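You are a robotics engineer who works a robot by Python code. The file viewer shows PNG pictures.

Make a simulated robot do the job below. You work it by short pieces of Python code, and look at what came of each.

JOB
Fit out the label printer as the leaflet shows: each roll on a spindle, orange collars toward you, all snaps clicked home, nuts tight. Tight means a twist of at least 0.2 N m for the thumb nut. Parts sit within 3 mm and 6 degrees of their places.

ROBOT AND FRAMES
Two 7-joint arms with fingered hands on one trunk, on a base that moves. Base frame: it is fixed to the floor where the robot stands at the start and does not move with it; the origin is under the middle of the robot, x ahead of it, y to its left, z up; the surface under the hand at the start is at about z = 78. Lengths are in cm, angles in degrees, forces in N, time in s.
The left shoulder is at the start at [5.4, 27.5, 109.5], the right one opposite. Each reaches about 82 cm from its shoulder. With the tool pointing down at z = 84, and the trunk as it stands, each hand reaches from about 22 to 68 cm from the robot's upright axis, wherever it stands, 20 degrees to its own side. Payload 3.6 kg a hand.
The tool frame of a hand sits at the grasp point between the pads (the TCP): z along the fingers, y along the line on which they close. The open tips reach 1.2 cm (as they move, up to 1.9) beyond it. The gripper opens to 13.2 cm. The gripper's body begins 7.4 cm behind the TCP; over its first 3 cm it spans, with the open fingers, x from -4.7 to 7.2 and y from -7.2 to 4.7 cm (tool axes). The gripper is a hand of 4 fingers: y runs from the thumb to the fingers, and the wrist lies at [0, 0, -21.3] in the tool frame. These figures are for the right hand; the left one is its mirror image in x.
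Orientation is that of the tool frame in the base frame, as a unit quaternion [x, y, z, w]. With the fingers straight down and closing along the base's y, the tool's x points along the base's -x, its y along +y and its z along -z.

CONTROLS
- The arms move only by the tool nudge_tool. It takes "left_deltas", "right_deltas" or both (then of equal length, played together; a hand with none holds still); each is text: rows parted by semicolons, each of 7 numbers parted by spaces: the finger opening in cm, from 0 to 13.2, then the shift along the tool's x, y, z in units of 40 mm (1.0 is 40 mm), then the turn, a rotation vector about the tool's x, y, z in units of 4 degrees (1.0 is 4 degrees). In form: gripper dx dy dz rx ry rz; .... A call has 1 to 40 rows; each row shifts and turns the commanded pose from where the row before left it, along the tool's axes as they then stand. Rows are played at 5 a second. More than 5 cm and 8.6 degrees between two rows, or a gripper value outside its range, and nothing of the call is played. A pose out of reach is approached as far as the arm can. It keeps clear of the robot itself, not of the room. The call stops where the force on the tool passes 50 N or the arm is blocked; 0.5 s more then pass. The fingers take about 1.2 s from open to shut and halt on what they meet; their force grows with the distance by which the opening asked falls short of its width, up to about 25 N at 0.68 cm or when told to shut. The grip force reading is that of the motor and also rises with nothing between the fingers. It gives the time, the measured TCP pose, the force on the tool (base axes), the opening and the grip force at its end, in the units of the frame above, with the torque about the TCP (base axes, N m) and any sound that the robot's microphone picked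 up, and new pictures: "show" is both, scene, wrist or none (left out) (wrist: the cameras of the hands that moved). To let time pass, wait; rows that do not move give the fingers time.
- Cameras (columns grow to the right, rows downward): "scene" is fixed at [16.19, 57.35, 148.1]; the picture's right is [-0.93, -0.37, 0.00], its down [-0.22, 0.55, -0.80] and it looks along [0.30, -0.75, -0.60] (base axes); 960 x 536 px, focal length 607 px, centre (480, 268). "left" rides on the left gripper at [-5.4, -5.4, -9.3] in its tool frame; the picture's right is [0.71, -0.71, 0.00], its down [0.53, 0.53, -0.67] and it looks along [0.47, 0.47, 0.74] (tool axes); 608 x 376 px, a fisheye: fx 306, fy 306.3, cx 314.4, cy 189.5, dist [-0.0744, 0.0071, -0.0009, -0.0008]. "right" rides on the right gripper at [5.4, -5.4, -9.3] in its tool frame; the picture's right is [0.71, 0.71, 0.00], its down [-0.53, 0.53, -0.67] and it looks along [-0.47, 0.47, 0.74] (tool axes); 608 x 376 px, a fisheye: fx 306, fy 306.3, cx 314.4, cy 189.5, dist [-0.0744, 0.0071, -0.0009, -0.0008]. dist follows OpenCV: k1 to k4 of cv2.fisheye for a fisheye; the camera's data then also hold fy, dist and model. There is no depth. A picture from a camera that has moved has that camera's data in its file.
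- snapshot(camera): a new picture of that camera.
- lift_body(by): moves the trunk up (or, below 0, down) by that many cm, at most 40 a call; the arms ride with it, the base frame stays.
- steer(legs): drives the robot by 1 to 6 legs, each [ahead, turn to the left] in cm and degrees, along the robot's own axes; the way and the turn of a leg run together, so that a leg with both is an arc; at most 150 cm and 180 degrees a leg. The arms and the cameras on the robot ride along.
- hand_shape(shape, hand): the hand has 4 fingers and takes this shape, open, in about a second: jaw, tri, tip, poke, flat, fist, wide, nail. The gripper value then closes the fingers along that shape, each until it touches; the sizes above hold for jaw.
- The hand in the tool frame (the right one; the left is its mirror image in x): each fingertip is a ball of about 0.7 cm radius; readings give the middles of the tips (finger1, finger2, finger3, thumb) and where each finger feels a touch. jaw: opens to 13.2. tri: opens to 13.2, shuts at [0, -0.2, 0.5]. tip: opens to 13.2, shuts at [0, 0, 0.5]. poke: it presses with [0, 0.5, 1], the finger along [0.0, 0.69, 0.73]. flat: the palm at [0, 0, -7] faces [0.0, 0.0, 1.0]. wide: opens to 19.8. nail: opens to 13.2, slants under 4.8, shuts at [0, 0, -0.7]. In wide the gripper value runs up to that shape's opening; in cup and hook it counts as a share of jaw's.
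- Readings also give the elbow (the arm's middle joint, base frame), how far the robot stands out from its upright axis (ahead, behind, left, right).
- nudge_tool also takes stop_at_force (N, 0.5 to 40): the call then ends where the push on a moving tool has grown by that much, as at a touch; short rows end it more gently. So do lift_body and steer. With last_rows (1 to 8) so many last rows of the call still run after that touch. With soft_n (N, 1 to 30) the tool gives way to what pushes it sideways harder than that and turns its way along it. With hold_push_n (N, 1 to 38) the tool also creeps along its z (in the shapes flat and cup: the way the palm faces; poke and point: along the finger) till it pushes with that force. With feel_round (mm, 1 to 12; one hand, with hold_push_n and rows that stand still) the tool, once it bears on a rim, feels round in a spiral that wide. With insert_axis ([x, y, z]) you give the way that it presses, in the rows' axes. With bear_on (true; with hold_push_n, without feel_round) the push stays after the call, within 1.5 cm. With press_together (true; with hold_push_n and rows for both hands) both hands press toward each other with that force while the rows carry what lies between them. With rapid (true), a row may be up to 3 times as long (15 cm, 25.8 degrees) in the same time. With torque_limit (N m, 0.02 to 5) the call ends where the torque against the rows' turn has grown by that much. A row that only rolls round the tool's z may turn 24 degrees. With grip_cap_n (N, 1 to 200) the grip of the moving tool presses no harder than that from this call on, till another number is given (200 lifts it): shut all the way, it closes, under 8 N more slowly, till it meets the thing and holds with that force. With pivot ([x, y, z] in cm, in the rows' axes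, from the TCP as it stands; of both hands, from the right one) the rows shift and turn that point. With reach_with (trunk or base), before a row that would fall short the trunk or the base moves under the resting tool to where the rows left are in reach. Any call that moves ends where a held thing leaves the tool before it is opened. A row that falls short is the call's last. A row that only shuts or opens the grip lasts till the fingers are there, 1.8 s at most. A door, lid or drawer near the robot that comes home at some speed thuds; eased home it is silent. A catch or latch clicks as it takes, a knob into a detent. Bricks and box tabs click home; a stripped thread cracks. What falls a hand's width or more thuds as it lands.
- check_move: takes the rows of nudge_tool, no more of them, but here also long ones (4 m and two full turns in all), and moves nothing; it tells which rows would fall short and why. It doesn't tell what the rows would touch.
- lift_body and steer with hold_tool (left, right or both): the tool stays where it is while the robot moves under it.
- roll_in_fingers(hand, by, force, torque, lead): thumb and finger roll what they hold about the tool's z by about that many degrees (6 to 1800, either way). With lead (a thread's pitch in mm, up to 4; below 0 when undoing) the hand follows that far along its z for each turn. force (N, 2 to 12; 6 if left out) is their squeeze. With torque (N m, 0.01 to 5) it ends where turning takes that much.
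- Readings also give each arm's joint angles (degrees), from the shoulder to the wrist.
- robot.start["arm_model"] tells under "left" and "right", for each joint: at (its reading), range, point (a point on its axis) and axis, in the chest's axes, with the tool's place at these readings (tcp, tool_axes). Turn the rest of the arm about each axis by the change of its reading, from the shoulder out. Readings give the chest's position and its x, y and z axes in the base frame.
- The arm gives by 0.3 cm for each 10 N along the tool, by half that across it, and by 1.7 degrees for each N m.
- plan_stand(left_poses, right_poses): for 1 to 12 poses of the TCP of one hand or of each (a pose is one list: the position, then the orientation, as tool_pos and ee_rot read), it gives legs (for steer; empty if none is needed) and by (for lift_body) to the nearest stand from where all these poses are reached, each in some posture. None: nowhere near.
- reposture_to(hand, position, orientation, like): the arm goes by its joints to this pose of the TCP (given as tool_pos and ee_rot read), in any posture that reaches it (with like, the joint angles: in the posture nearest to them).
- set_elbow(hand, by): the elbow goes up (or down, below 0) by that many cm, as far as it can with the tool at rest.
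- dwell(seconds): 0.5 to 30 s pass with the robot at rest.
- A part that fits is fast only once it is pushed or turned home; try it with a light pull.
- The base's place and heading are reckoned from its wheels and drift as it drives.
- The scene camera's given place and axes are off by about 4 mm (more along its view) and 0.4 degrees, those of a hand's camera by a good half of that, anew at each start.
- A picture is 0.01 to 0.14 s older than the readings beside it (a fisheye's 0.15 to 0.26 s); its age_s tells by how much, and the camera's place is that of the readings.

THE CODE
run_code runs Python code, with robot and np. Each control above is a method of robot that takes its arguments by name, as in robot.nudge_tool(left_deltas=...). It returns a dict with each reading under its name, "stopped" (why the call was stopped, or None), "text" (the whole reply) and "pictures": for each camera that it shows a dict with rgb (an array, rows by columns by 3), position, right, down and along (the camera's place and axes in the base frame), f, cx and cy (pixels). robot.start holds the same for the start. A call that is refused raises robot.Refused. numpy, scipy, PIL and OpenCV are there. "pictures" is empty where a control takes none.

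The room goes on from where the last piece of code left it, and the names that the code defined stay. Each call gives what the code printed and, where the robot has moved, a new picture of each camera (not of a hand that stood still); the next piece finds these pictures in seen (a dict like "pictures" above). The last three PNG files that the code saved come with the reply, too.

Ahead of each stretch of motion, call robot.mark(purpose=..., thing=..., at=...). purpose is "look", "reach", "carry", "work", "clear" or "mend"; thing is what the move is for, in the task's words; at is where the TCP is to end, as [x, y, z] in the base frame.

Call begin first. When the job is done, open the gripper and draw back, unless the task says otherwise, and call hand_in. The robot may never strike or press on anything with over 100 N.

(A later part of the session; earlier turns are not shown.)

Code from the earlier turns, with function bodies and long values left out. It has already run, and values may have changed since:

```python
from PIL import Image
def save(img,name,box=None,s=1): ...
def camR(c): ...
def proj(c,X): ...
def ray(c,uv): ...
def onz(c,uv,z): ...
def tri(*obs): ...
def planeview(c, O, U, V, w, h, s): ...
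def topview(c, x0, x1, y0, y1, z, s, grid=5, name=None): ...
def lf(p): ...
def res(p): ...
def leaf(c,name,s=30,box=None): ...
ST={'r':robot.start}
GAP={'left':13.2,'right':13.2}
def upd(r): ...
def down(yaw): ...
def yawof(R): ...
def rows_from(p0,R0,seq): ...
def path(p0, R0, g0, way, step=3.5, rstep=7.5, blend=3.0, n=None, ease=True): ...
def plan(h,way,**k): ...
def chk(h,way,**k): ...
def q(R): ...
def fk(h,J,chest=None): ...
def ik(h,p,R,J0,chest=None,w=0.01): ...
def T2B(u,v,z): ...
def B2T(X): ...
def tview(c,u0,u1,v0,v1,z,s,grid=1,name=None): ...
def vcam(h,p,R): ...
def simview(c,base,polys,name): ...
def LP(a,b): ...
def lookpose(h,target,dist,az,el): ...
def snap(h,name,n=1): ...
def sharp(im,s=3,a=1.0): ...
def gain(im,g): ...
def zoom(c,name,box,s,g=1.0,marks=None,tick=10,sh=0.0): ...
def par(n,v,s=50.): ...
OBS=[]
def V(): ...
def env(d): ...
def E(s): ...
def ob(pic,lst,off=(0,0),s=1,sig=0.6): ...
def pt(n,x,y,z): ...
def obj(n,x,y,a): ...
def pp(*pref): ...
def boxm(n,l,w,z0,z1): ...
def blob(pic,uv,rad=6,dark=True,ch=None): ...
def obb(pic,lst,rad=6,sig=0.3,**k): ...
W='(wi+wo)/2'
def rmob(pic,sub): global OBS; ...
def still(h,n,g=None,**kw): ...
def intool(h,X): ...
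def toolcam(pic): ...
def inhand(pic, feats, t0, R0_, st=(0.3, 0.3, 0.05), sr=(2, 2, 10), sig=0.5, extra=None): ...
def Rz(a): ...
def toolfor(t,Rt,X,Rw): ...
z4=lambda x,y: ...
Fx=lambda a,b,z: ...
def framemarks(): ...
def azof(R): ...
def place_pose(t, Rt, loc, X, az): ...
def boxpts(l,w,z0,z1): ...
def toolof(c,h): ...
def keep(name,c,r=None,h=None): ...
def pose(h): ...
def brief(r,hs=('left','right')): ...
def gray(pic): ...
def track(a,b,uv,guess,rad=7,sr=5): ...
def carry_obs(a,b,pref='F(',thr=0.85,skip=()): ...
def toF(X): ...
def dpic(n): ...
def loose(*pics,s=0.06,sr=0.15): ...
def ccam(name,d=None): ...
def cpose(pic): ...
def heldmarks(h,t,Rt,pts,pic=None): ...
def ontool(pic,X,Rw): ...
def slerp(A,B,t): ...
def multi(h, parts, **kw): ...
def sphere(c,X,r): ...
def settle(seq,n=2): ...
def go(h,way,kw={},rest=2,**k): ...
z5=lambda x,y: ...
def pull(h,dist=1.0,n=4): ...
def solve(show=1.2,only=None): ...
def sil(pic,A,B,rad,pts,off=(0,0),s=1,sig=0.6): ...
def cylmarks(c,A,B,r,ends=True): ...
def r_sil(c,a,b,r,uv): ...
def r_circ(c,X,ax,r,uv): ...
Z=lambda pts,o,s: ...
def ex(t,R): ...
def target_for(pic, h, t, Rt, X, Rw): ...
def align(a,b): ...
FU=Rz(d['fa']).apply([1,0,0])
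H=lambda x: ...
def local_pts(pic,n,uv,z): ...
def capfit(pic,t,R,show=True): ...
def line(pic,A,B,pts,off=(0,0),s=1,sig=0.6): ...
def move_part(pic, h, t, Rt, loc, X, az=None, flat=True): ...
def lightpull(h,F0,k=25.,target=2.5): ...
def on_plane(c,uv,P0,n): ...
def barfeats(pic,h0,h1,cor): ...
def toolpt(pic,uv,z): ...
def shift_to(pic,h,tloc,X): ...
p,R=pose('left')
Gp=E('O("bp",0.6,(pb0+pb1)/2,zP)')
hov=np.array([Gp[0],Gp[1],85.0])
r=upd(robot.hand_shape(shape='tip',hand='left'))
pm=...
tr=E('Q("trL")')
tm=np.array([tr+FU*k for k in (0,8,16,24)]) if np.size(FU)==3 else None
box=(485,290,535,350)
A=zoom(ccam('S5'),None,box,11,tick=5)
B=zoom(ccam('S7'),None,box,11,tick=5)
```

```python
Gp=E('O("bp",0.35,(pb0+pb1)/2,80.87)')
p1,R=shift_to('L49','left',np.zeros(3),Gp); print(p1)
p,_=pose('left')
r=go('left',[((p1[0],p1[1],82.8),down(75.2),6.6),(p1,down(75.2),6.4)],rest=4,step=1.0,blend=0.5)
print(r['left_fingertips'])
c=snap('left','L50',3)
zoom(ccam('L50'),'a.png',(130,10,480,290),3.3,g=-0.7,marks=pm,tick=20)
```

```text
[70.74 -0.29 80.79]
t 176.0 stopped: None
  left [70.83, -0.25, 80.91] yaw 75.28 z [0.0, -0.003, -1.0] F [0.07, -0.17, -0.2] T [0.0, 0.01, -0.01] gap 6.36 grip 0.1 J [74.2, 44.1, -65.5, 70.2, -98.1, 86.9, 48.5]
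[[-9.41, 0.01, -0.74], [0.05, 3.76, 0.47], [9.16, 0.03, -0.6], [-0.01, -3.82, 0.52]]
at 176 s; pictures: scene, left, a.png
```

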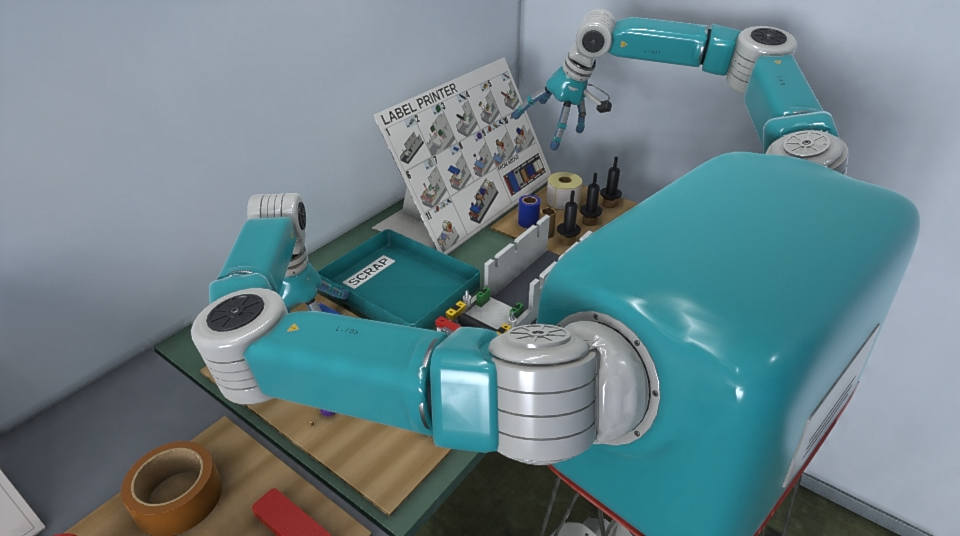

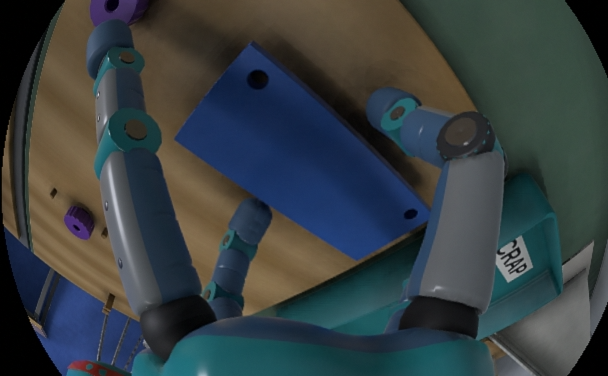

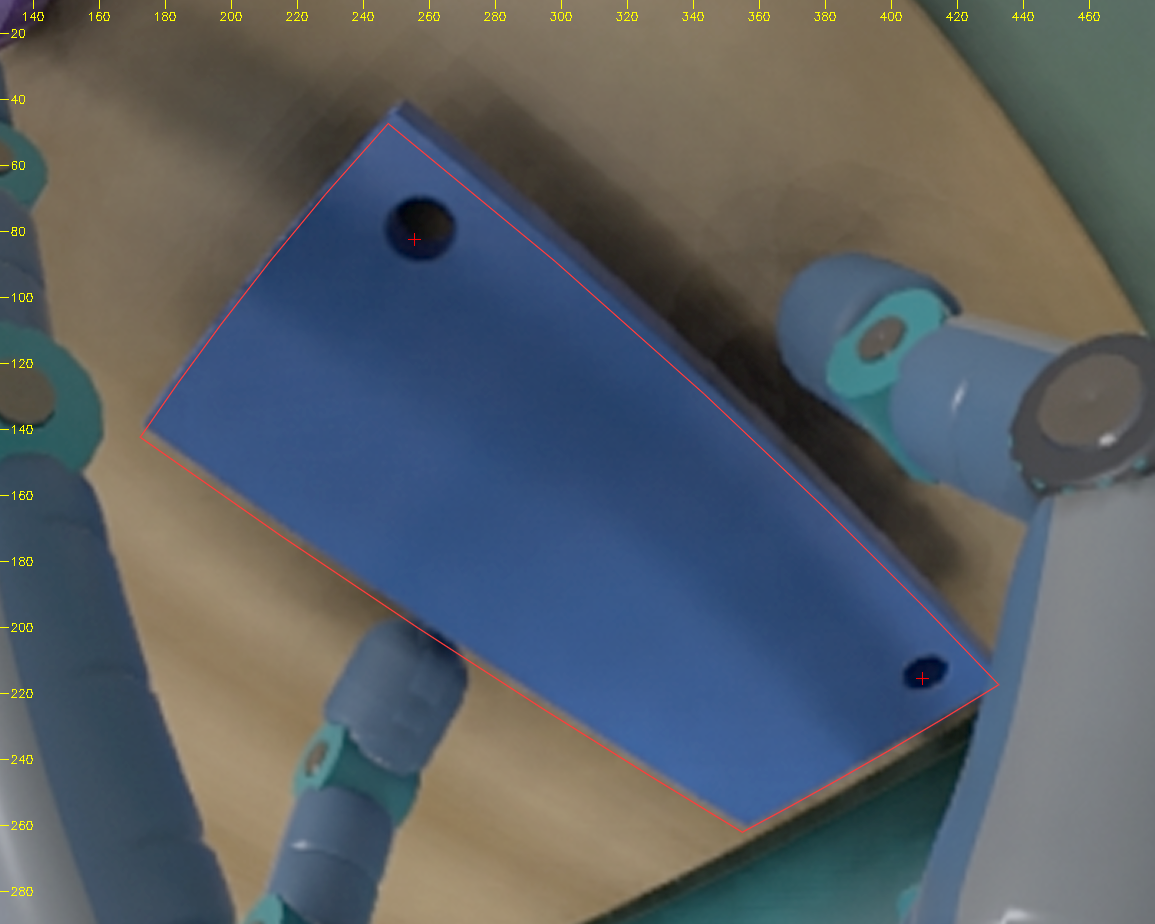

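```python
def platefeats(pic,h0,h1,cor):
    d=V(); u0,_=blob(pic,h0,14); u1,_=blob(pic,h1,10); print(u0,u1)
    f=[((4.54,0,0),u0,0.4),((-4.54,0,0),u1,0.4)]
    L=[(d['pl'],d['pb0'],0),(d['pl'],d['pb1'],0),(-d['pl'],d['pb1'],0)]
    for l_,u in zip(L,cor): f.append((l_,u,0.7))
    return f
p,R=cpose('L50'); t0=R.inv().apply(E('O("bp",0,0,zP)')-p); R0_=R.inv()*Rz(75.2)
f=platefeats('L50',(257.5,79),(410.5,213.5),[(249.3,44.5),(174,139.3),(356.5,260.5)])
tp_,Rp=inhand('L50',f,t0,R0_,st=(0.3,0.3,0.2),sr=(0.5,0.5,2))
print('centre of plate in tool',tp_+Rp.apply([0,1.7,-0.3]))
```

```text
[257.23  79.28] [409.88 213.81]
in hand t [ 0.38 -1.69  0.29] d [-0.02 -0.08  0.08] drot [-0.05  0.27  0.02] sig [0.01 0.02 0.04 0.37 0.3  0.16] res [[0.0, 0.1], [0.2, -0.1], [0.0, -0.1], [-0.1, -0.1], [-0.7, -0.0]]
centre of plate in tool [0.38 0.01 0.59]
at 176 s; pictures: none, as the robot has not moved
```

```python
p,R=pose('left')
r=go('left',[(p+[0,0,-0.14],R,5.7)],rest=0,n=1,ease=False,kw=dict(grip_cap_n=18))
r=still('left',4,g=0); print(r['left_fingertips'])
c=snap('left','L51',3)
zoom(ccam('L51'),'a.png',(130,10,480,290),3.3,g=-0.7,marks=pm,tick=20)
```

```text
t 176.8 stopped: None
  left [70.76, -0.25, 80.84] yaw 75.39 z [0.002, -0.003, -1.0] F [0.4, -0.8, -0.6] T [-0.01, -0.03, -0.01] gap 5.61 grip 0.1 J [74.1, 44.0, -65.6, 70.1, -98.2, 86.8, 48.4]
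t 178.6 stopped: None
  left [70.77, -0.24, 80.8] yaw 75.42 z [0.001, -0.003, -1.0] F [0.02, 0.2, -0.04] T [-0.02, -0.03, 0.02] gap 4.48 grip 17.6 J [74.1, 44.0, -65.6, 70.1, -98.2, 86.8, 48.4]
  extra {'left_touch': [None, [0.0, 2.64, 0.51], None, [0.04, -2.28, 0.52]]}
[[-8.56, 0.02, -0.1], [0.02, 3.03, 0.47], [8.23, 0.06, 0.04], [-0.02, -2.72, 0.42]]
at 179 s; pictures: scene, left, a.png
```

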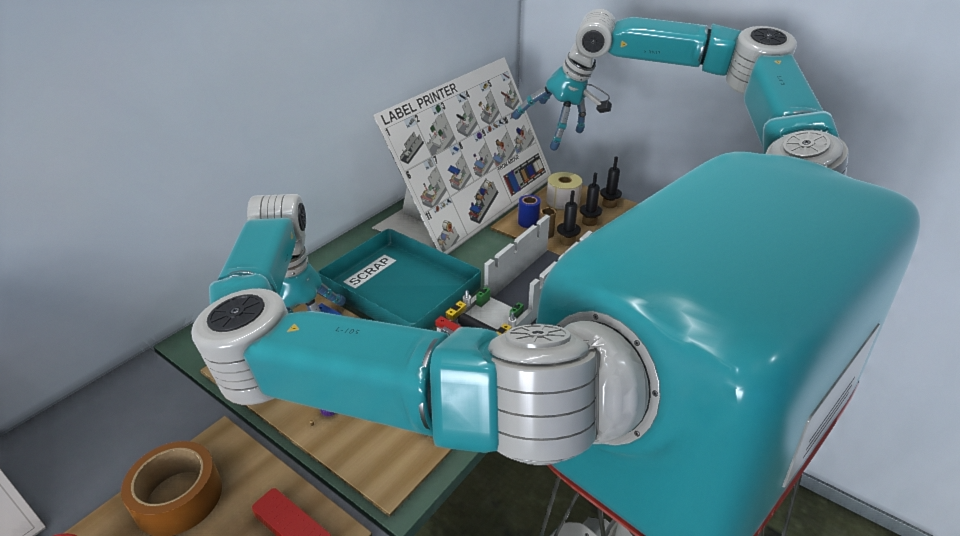

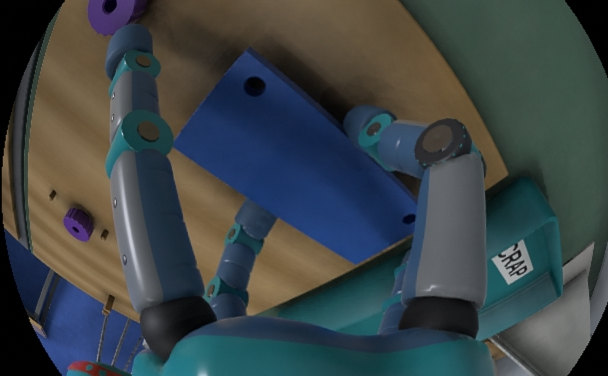

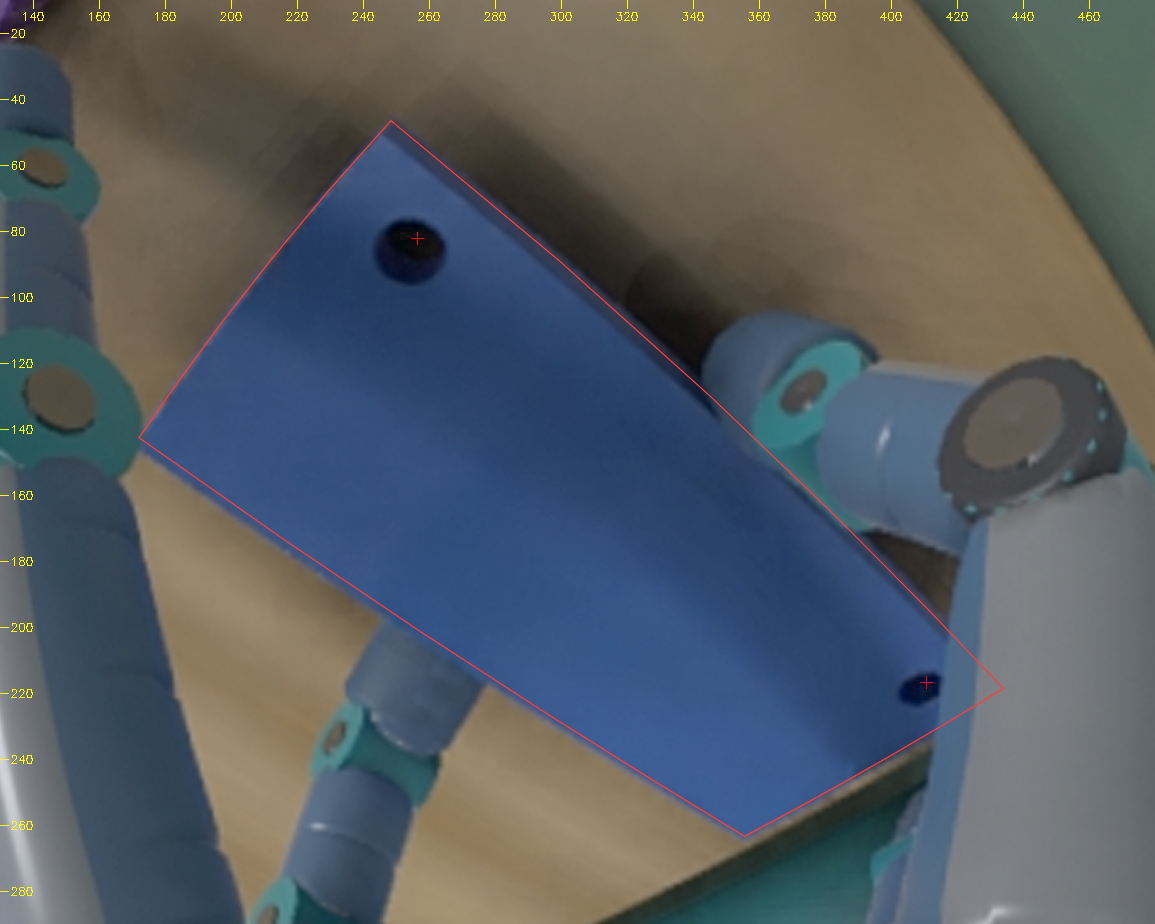

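```python
robot.mark(purpose='carry',thing='blue plate',at=[42.9,-10.4,85.3])
p,R=pose('left')
r=go('left',[(p+[0,0,3.5],R)],rest=3,step=1.2)
print(r['left_fingertips'])
c=snap('left','L52',3)
zoom(ccam('L52'),'a.png',(150,30,450,290),4,g=-0.7,tick=10)
```

```text
t 180.3 stopped: None
  left [70.95, -0.35, 84.29] yaw 75.24 z [0.002, -0.003, -1.0] F [0.08, 0.02, -0.7] T [-0.01, -0.04, 0.0] gap 4.44 grip 17.9 J [77.0, 45.3, -64.4, 70.8, -96.3, 90.2, 48.7]
  extra {'left_touch': [None, [-0.05, 2.72, 0.46], None, [-0.03, -2.32, 0.61]]}
[[-7.98, -0.03, 0.19], [0.02, 3.03, 0.47], [8.4, 0.02, -0.02], [-0.02, -2.72, 0.42]]
at 180 s; pictures: scene, left, a.png
```

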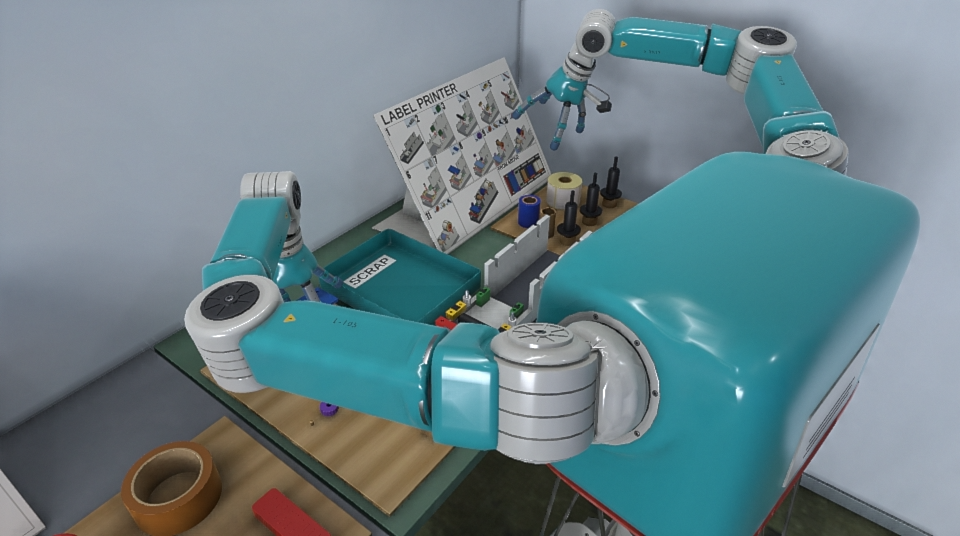

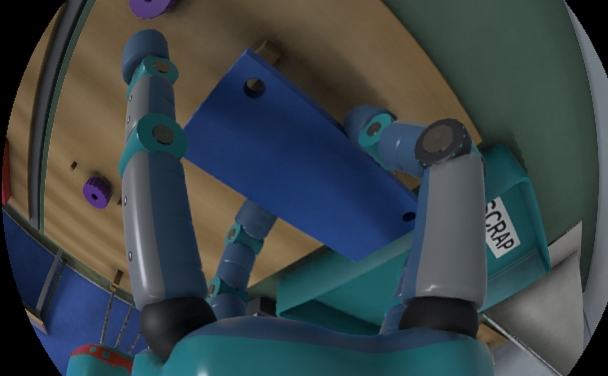

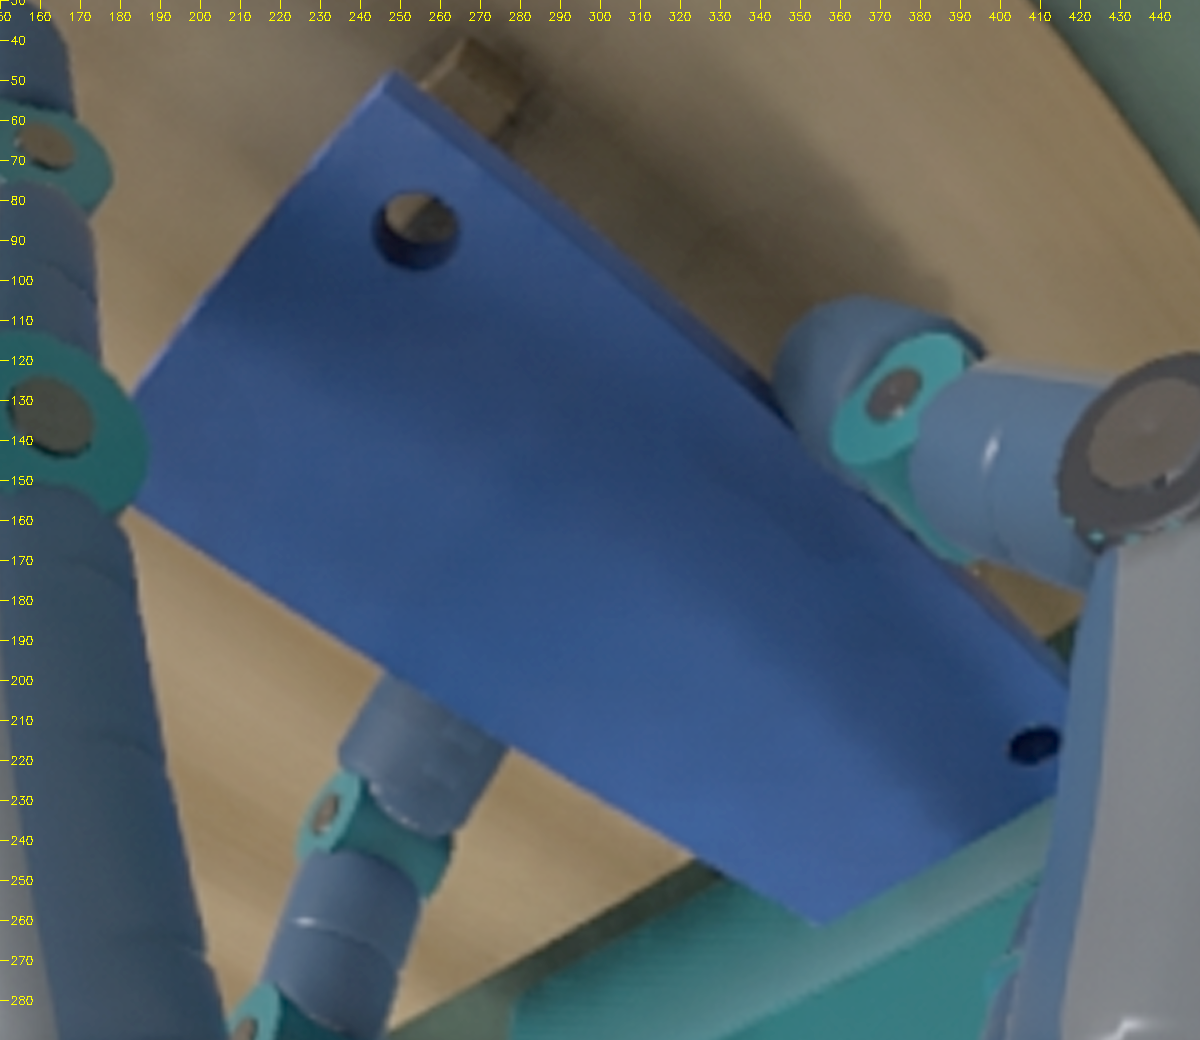

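```python
def platefeats2(pic,h0,h1,c0,c1):
    d=V(); u0,_=blob(pic,h0,14); print(u0)
    return [((4.54,0,0),h0,0.4),((-4.54,0,0),h1,0.5),((d['pl'],d['pb0'],0),c0,0.7),((-d['pl'],d['pb1'],0),c1,0.7)]
tp_,Rp=inhand('L52',platefeats2('L52',(254.1,87.4),(408.6,216.1),(246,52),(355.5,261.5)),tp_+[0,0.15,-0.1],Rp,st=(0.1,0.2,0.1),sr=(1,3,2))
d=V(); X=Fx(0,'bS',86.95); pt_,Rt_=place_pose(tp_,Rp,(0,0,0),X,d['fa']); print(pt_,yawof(Rt_))
r=go('left',[((66,-1,88.2),down(55)),((48.5,-5.5,88.6),down(-10)),(pt_+[0,0,0.9],Rt_),(pt_,Rt_)],rest=4,step=2.6,rstep=7,blend=2.5)
print(r['left_fingertips'])
c=snap('left','L53',3)
zoom(ccam('L53'),'a.png',(150,0,500,290),3.4,g=-0.7,marks=framemarks(),tick=10)
```

```text
[254.19  89.12]
in hand t [ 0.47 -1.52  0.17] d [ 0.08  0.01 -0.02] drot [ 0.19 -1.39 -0.37] sig [0.02 0.03 0.07 0.63 0.67 0.27] res [[0.2, -0.1], [0.1, -0.1], [-0.5, 0.3], [-0.3, 0.2]]
[ 43.29 -10.78  87.12] -15.300652917231162
t 184.6 stopped: None
  left [43.29, -10.57, 87.31] yaw -15.37 z [-0.001, -0.005, -1.0] F [0.2, 0.05, -1.22] T [0.01, -0.01, -0.02] gap 4.44 grip 17.6 J [83.2, 31.2, -67.2, 111.2, -94.1, 95.0, 13.5]
  extra {'left_touch': [None, [0.05, 2.7, 0.51], None, [0.03, -2.32, 0.49]]}
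[[-8.08, 0.04, 0.19], [0.02, 3.03, 0.47], [8.4, 0.02, -0.02], [-0.02, -2.72, 0.42]]
at 185 s; pictures: scene, left, a.png
```

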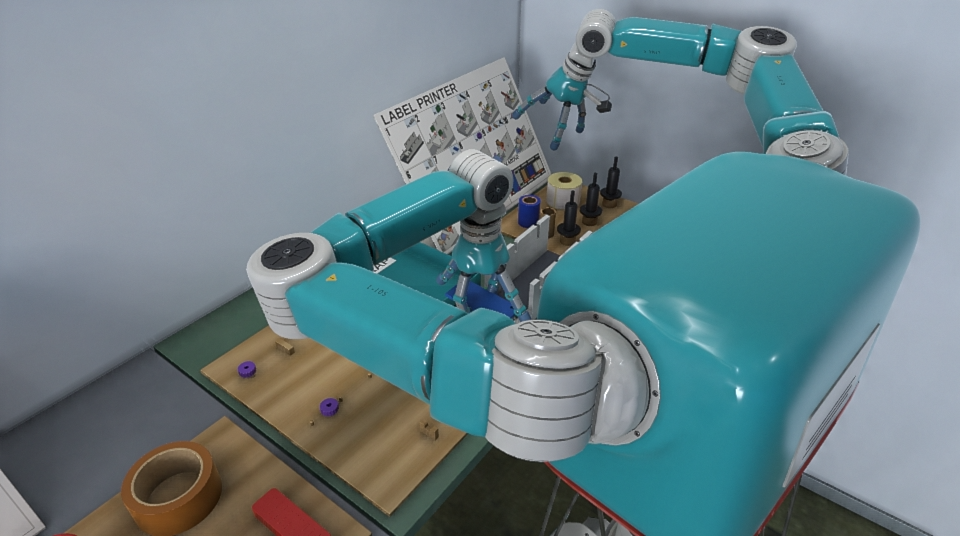

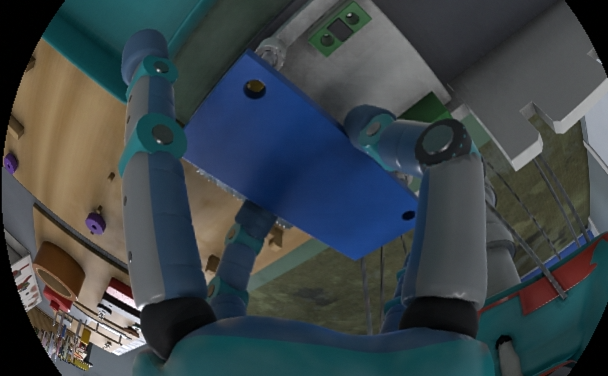

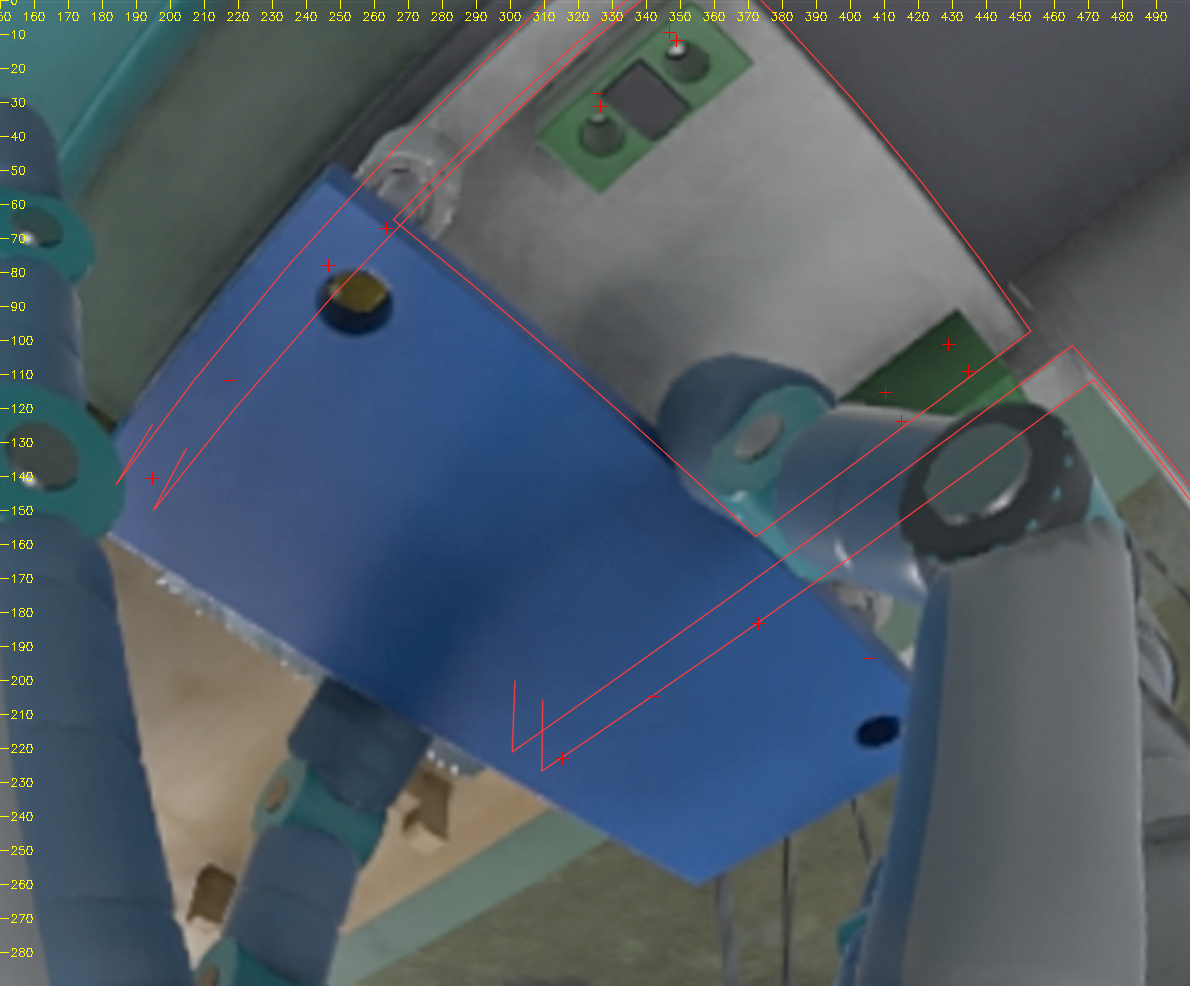

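```python
c=ccam('L53')
A=zoom(c,None,(230,0,380,110),6,g=-0.7,tick=10)
Image.fromarray(A).save('a.png')
zoom(c,'b.png',(440,70,608,190),6,g=1.2,marks=[Fx('-wi',b+s,z) for b,z in (('bs1','zs1'),('bs2','zs2')) for s in ('+sw','-sw')]+[Fx(a,'bs1'+s,'zt') for a in('-wi','-wo') for s in ('+sw+ch','-sw-ch')]+[Fx('-wi','bT','zt'),Fx('-wo','bT','zt')],tick=10)
zoom(c,'c.png',(335,190,425,275),10,g=-0.6,tick=10)
```

```text
at 185 s; pictures: a.png, b.png, c.png
```

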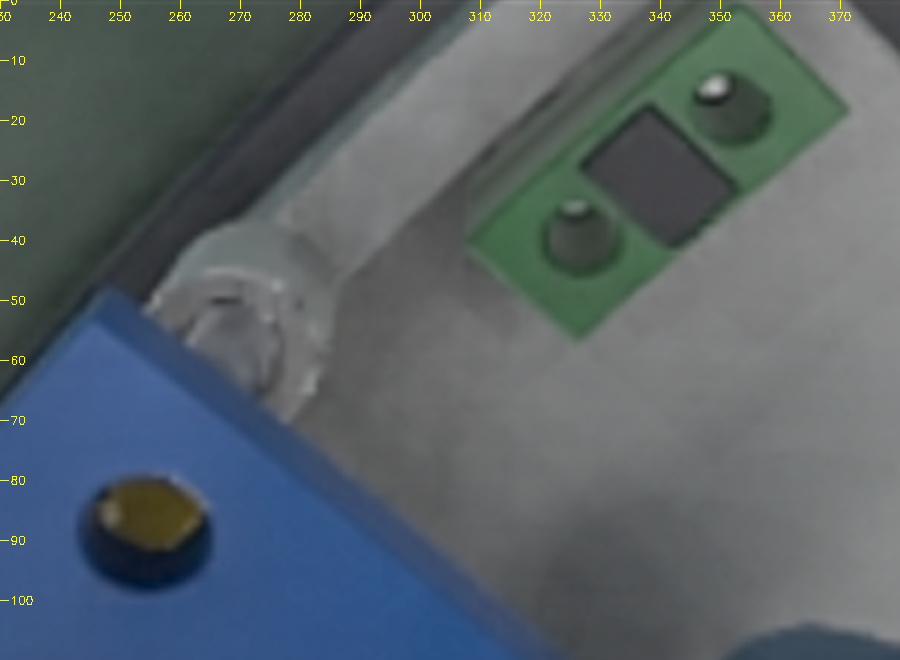

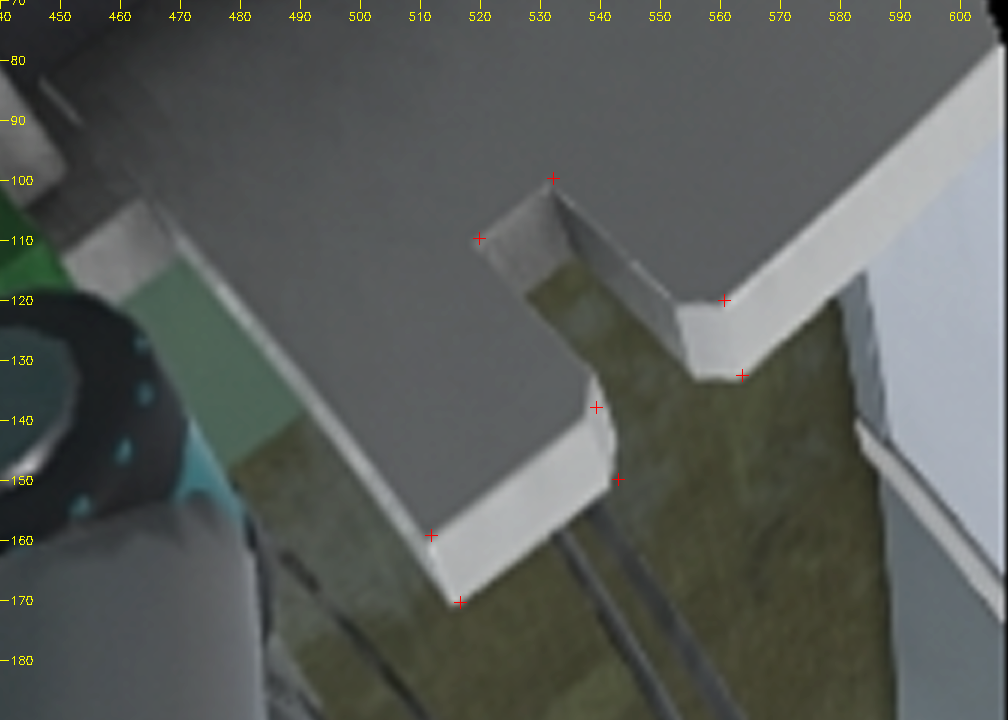

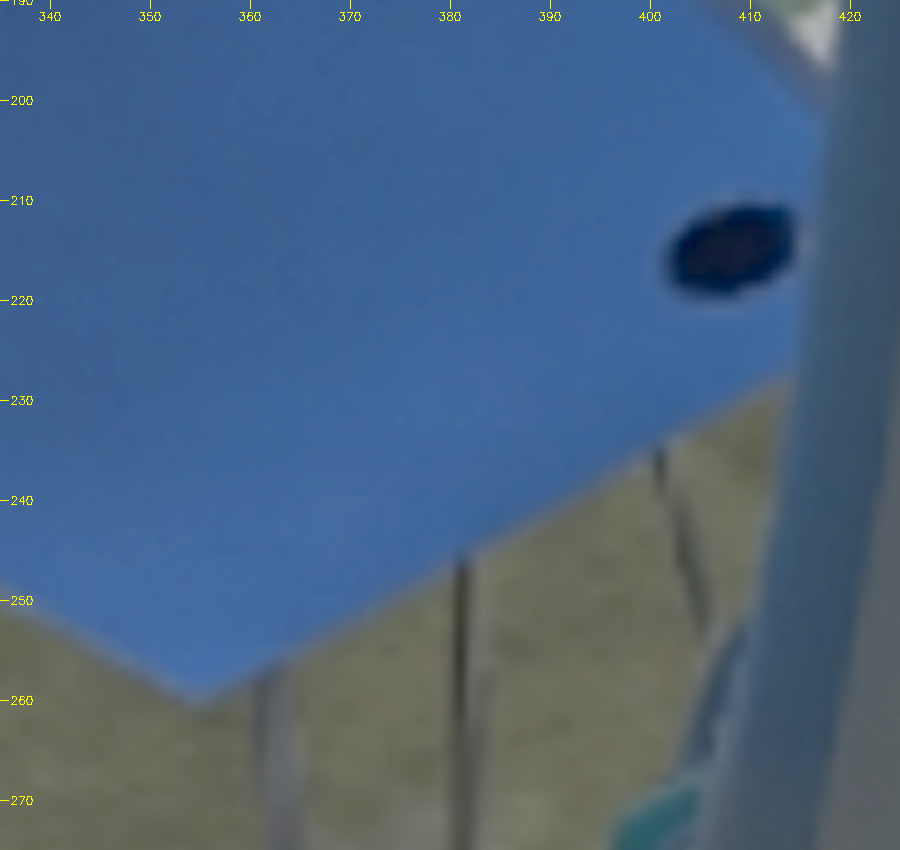

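```python
loose('L53',s=0.1)
ob('L53',[('F(gAa,gAb+gb,zd+gh+gAz)',(582,238)),('F(gAa,gAb-gb,zd+gh+gAz)',(731,109)),('F(gAa-gw,gAb+gl,zd+gh+gAz)',(578,342)),('F(gAa-gw,gAb-gl,zd+gh+gAz)',(850,110)),('F(gAa+gw,gAb+gl,zd+gh+gAz)',(466,243))],off=(230,0),s=6)
ob('L53',[('F(-wi,bs1-sw,zs1)',(551,186)),('F(-wi,bs1+sw,zs1)',(478,242)),('F(-wi,bs1-sw-ch,zt)',(722,303)),('F(-wo,bs1-sw-ch,zt)',(741,380)),('F(-wi,bT,zt)',(428,541)),('F(-wo,bT,zt)',(456,608)),('F(-wo,bs1+sw+ch,zt)',(614,486))],off=(440,70),s=6,sig=0.7)
solve(only=['L53_'],show=2.0); pp('L53_')
d=V()
f=[((4.54,0,0),(254.3,88.7),0.4),((-4.54,0,0),(408.1,214.9),0.4),((d['pl'],d['pb0'],0),(245.2,53.0),0.6),((-d['pl'],d['pb1'],0),(355.0,260.6),0.6),((d['pl'],d['pb0'],-0.58),(248.3,47.6),1.0)]
tp_,Rp=inhand('L53',f,tp_,Rp,st=(0.1,0.1,0.07),sr=(0.7,3,1))
for x in (4.54,-4.54): print(toF(heldmarks('left',tp_,Rp,[(x,0,-0.58)],'L53')[0]))
p,R=cpose('L53'); print((R*Rp).as_euler('ZYX',degrees=True))
print('spacer top',proj(ccam('L53'),Fx(W,'bS',84.4)))
```

```text
rms 0.4 n 588
    L13 F(-wi,bD0,zd) [-1.3  2.4]
    L19 O("rb",-(wi+wo)/2,0,zB+rh) [-1.7  0.1]
    L41 F(gBa,gBb+gb,zd+gh+gBz) [ 0.2 -1. ]
L53_dx=0.05±0.02; L53_wx=-0.07±0.14; L53_dy=-0.08±0.01; L53_wy=-0.01±0.15; L53_dz=-0.01±0.03; L53_wz=-0.21±0.11
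in hand t [ 0.47 -1.52  0.16] d [ 0.01 -0.   -0.01] drot [-0.23 -1.2   0.14] sig [0.01 0.02 0.05 0.49 0.5  0.2 ] res [[-0.1, -0.2], [0.1, 0.0], [0.2, 0.3], [-0.2, -0.1], [0.1, 0.5]]
[ 4.56  3.09 86.78]
[-4.51  3.15 86.37]
[-15.45  -2.56  -0.18]
spacer top [267.86  60.04]
at 185 s; pictures: none, as the robot has not moved
```

```python
d=V()
p1,R1=target_for('L53','left',tp_,Rp,Fx(0,'bS',86.1+0.58),Rz(d['fa'])); print(p1,yawof(R1),R1.apply([0,0,1]))
r=go('left',[(p1,R1)],rest=3,n=2,ease=False)
c=snap('left','L54',3); loose('L54',s=0.1); carry_obs('L53','L54'); solve(only=['L54_'],show=9)
def trk(a,b,f): 
    return [(x[0],track(a,b,x[1],x[1],rad=(13 if i==0 else 7),sr=4)[0],x[2]) for i,x in enumerate(f)]
f54=trk('L53','L54',f); print([x[1].round(1).tolist() for x in f54])
tp_,Rp=inhand('L54',f54,tp_,Rp,st=(0.1,0.1,0.04),sr=(0.5,3,1))
for x in (4.54,-4.54): print(toF(heldmarks('left',tp_,Rp,[(x,0,-0.58)],'L54')[0]))
```

```text
[ 43.25 -10.7   86.82] -14.940819375748887 [-0.04  0.01 -1.  ]
t 185.7 stopped: None
  left [43.41, -10.76, 86.86] yaw -14.83 z [-0.043, 0.013, -0.999] F [0.08, 0.16, -1.05] T [-0.01, -0.02, 0.0] gap 4.44 grip 18.1 J [82.4, 30.9, -67.1, 109.1, -92.4, 94.9, 12.2]
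  extra {'left_touch': [None, [0.03, 2.7, 0.5], None, [0.02, -2.25, 0.48]]}
tracked 9
rms 0.4 n 597
[[254.1, 88.9], [408.1, 214.9], [244.8, 53.0], [351.6, 261.8], [247.3, 46.6]]
in hand t [ 0.45 -1.52  0.11] d [-0.02  0.01 -0.05] drot [-0.44 -0.54  0.45] sig [0.01 0.02 0.03 0.4  0.38 0.16] res [[-0.3, -0.3], [-0.8, 0.4], [0.4, -0.0], [1.9, -0.9], [0.7, 1.2]]
[ 4.6   3.12 86.23]
[-4.48  3.17 86.15]
at 186 s; pictures: scene, left
```

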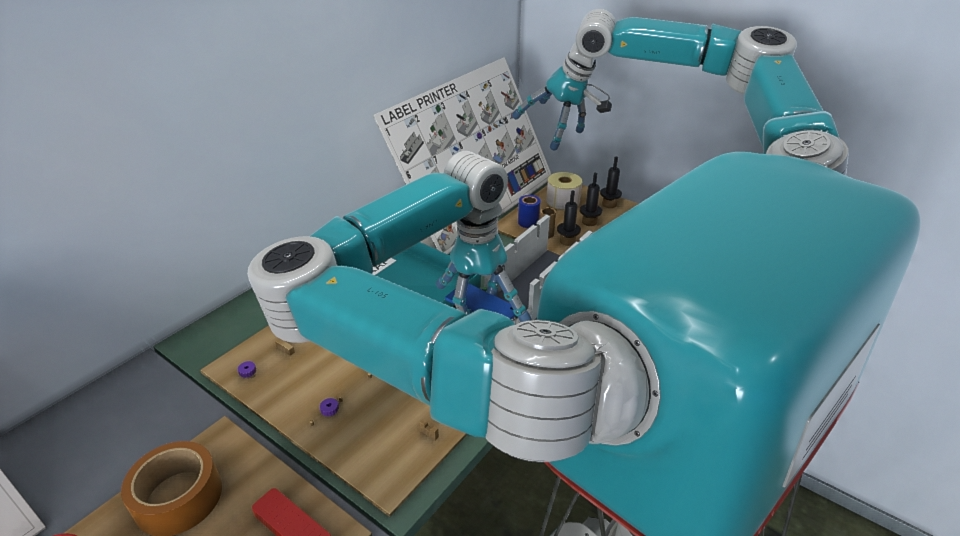

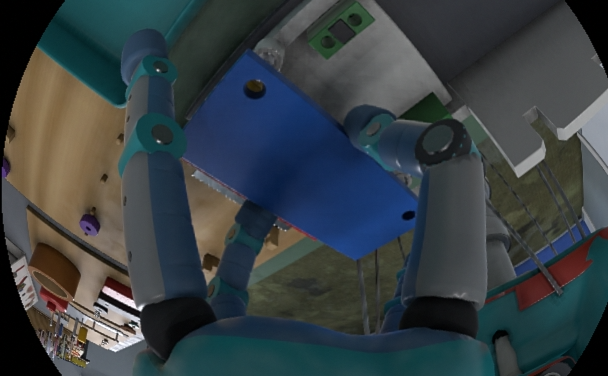

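```python
tp_,Rp=inhand('L53',f,np.array([0.47,-1.52,0.16]),Rp,st=(0.1,0.1,0.05),sr=(2,3,1))
for x in (4.54,-4.54): print(toF(heldmarks('left',tp_,Rp,[(x,0,-0.58)],'L54')[0]))
pp('L54_'); print([(o[1],(proj(ccam('L54'),E(o[1]))-o[2]).round(1).tolist()) for o in OBS if o[0]=='L54'])
c=ccam('L54')
zoom(c,'a.png',(230,0,380,110),6,g=-0.7,tick=10,marks=[np.array([Fx(f'{W}+0.62*{np.cos(t)}',f'bS+0.62*{np.sin(t)}',z) for t in np.linspace(0,2*np.pi,25)]) for z in (82.92,84.4)])
```

```text
in hand t [ 0.47 -1.53  0.15] d [ 0.   -0.01 -0.01] drot [ 0.16  0.36 -0.4 ] sig [0.01 0.02 0.04 0.64 0.45 0.18] res [[-0.1, -0.1], [0.1, -0.1], [0.2, 0.2], [-0.3, 0.0], [0.0, 0.5]]
[ 4.58  3.14 86.16]
[-4.5   3.13 86.14]
L54_dx=-0.05±0.02; L54_wx=-0.05±0.14; L54_dy=0.11±0.02; L54_wy=-0.01±0.15; L54_dz=-0.00±0.03; L54_wz=-0.18±0.12
[('F(gAa-gw,gAb+gl,zd+gh+gAz)', [0.1, -0.1]), ('F(gAa-gw,gAb-gl,zd+gh+gAz)', [0.2, -0.5]), ('F(-wi,bs1-sw,zs1)', [0.1, -0.7]), ('F(-wi,bs1+sw,zs1)', [-0.6, 0.7]), ('F(-wi,bs1-sw-ch,zt)', [-0.2, 0.7]), ('F(-wo,bs1-sw-ch,zt)', [-0.6, 0.2]), ('F(-wi,bT,zt)', [-0.0, 0.3]), ('F(-wo,bT,zt)', [0.2, -0.1]), ('F(-wo,bs1+sw+ch,zt)', [0.1, -0.1])]
at 186 s; pictures: a.png
```

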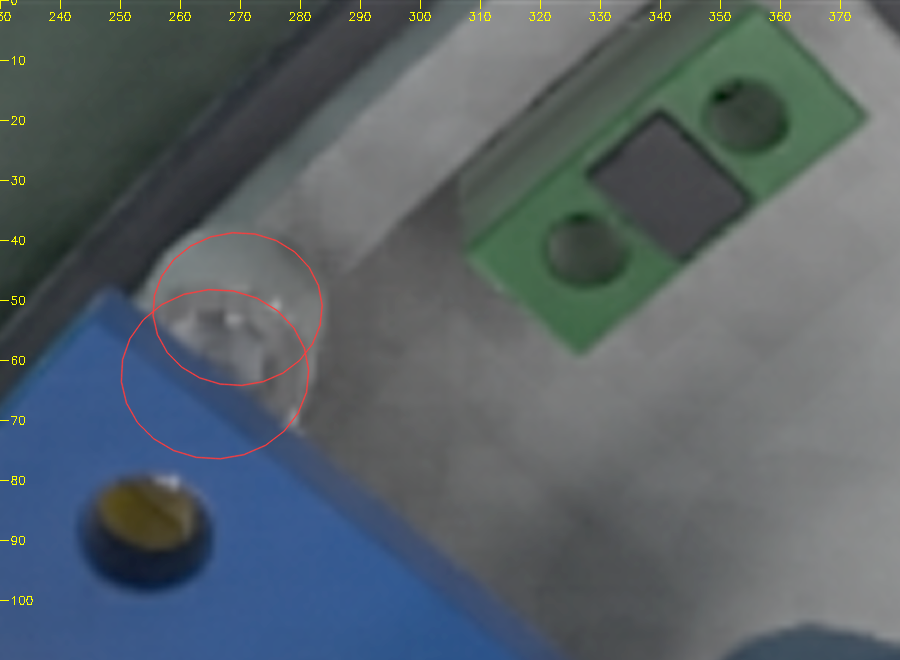

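```python
p,R=pose('left')
dv=Fx(-0.04,-0.145,0)-Fx(0,0,0)+[0,0,-0.15]
r=go('left',[(p+dv,R)],rest=3,n=1,ease=False)
c=snap('left','L55',3); loose('L55',s=0.1); carry_obs('L54','L55'); solve(only=['L55_'],show=9)
for x in (4.54,-4.54): print(toF(heldmarks('left',tp_,Rp,[(x,0,-0.58)],'L55')[0]))
print([x[1].round(1).tolist() for x in trk('L53','L55',f[:2])])
```

```text
t 186.6 stopped: None
  left [43.19, -10.83, 86.81] yaw -14.85 z [-0.042, 0.012, -0.999] F [0.0, 0.09, -1.28] T [-0.01, 0.01, 0.0] gap 4.44 grip 17.8 J [82.4, 30.5, -67.3, 109.0, -92.6, 94.8, 12.5]
  extra {'left_touch': [None, [-0.02, 2.72, 0.46], None, [0.09, -2.31, 0.49]]}
tracked 9
rms 0.4 n 606
[ 4.42  2.94 86.01]
[-4.66  2.92 85.98]
[[254.5, 88.5], [408.1, 214.9]]
at 187 s; pictures: scene
```

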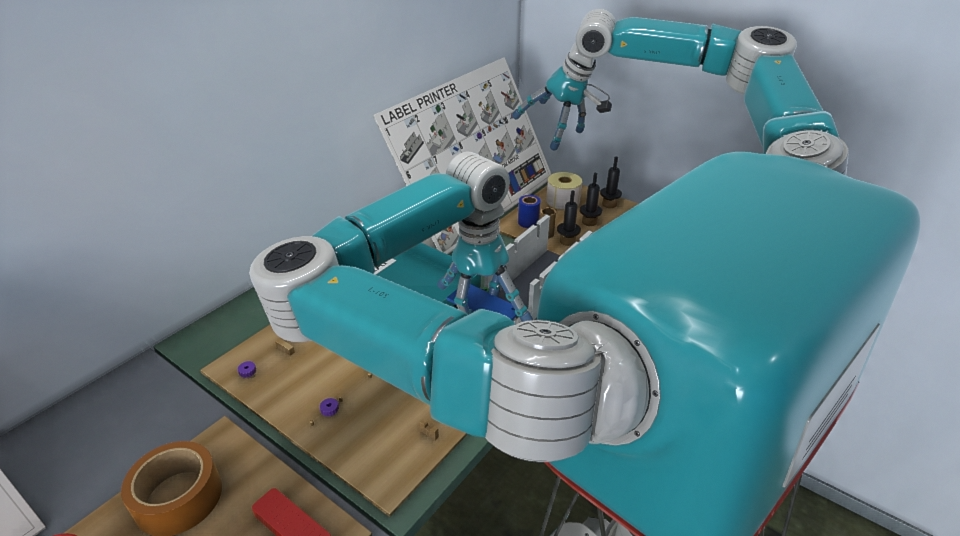

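```python
p,R=pose('left')
dv=Fx(0.08,0.04,0)-Fx(0,0,0)
r=go('left',[(p+dv+[0,0,-0.08],R),(p+dv+[0,0,-0.7],R)],rest=2,n=5,ease=False,kw=dict(stop_at_force=2.5))
c=snap('left','L56',3); loose('L56',s=0.1); carry_obs('L55','L56'); solve(only=['L56_'],show=9)
for x in (4.54,-4.54): print(toF(heldmarks('left',tp_,Rp,[(x,0,-0.58)],'L56')[0]))
print([x[1].round(1).tolist() for x in trk('L53','L56',f[:2])])
zoom(ccam('L56'),'a.png',(220,20,440,270),4,g=-0.7,tick=10)
```

```text
t 189.2 stopped: None
  left [43.23, -10.74, 86.04] yaw -14.82 z [-0.045, 0.014, -0.999] F [-0.12, -0.29, 0.12] T [0.01, 0.02, 0.03] gap 2.22 grip 18.1 J [81.7, 30.5, -67.9, 108.9, -93.4, 94.3, 12.2]
  extra {'left_touch': [[-4.32, -0.43, -5.0], [-0.09, 0.78, 0.27], [6.62, -0.59, -2.32], [0.01, -0.92, 0.22]]}
tracked 9
rms 0.4 n 615
[ 4.5   2.98 85.32]
[-4.58  2.96 85.31]
[[258.1, 87.7], [404.1, 218.7]]
at 189 s; pictures: scene, left, a.png
```

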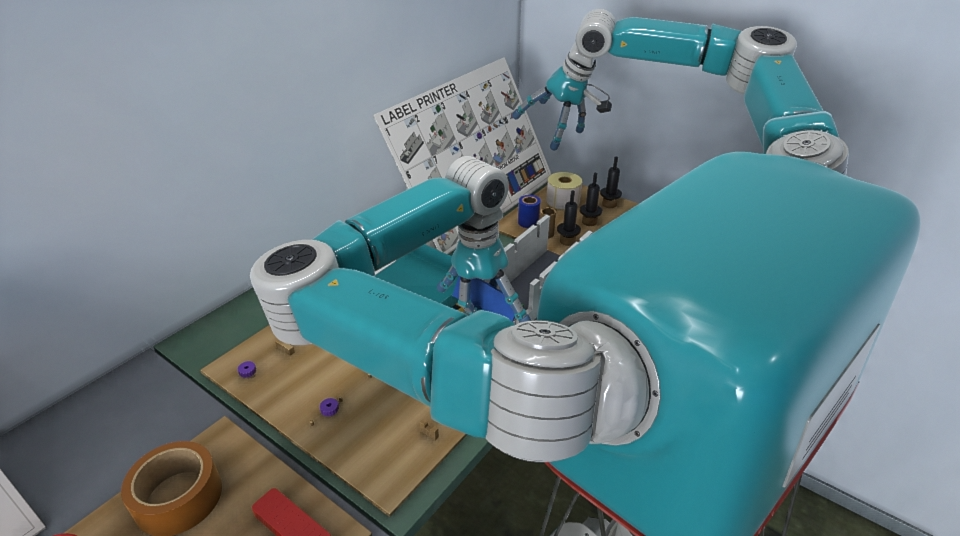

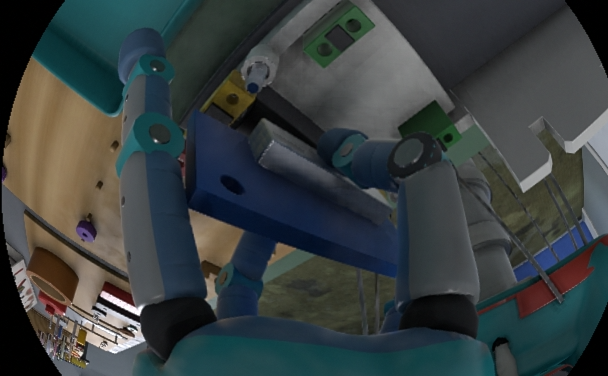

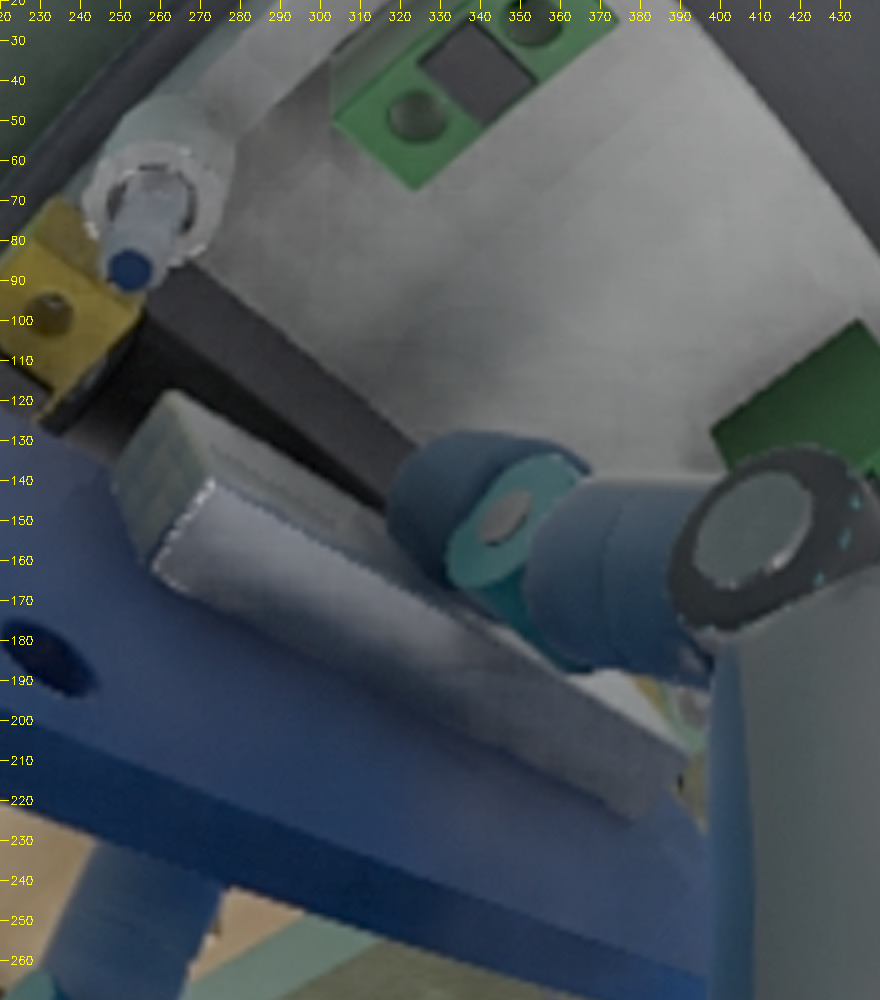

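```python
c=snap('left','L56',4); cs=snap('scene','S8',4)
print(ST['r']['left_fingertips'])
c=ccam('L56')
for z in (85.7,85.85,86.0): print(z,proj(c,Fx(W,'bS',z)))
zoom(c,'a.png',(150,40,470,320),3.7,g=-0.55,tick=20)
zoom(c,'b.png',(225,35,300,110),11,g=-0.6,tick=10,marks=[Fx(W,'bS',85.85),Fx(W,'bS',84.4)])
zoom(ccam('S8'),'c.png',(420,240,560,350),8,g=-0.7,tick=10)
```

```text
[[-8.2, 0.0, 0.18], [0.03, 1.08, 0.04], [8.56, -0.02, -0.04], [0.07, -1.23, 0.47]]
85.7 [253.7   85.63]
85.85 [253.06  87.47]
86.0 [252.4   89.36]
at 189 s; pictures: a.png, b.png, c.png
```

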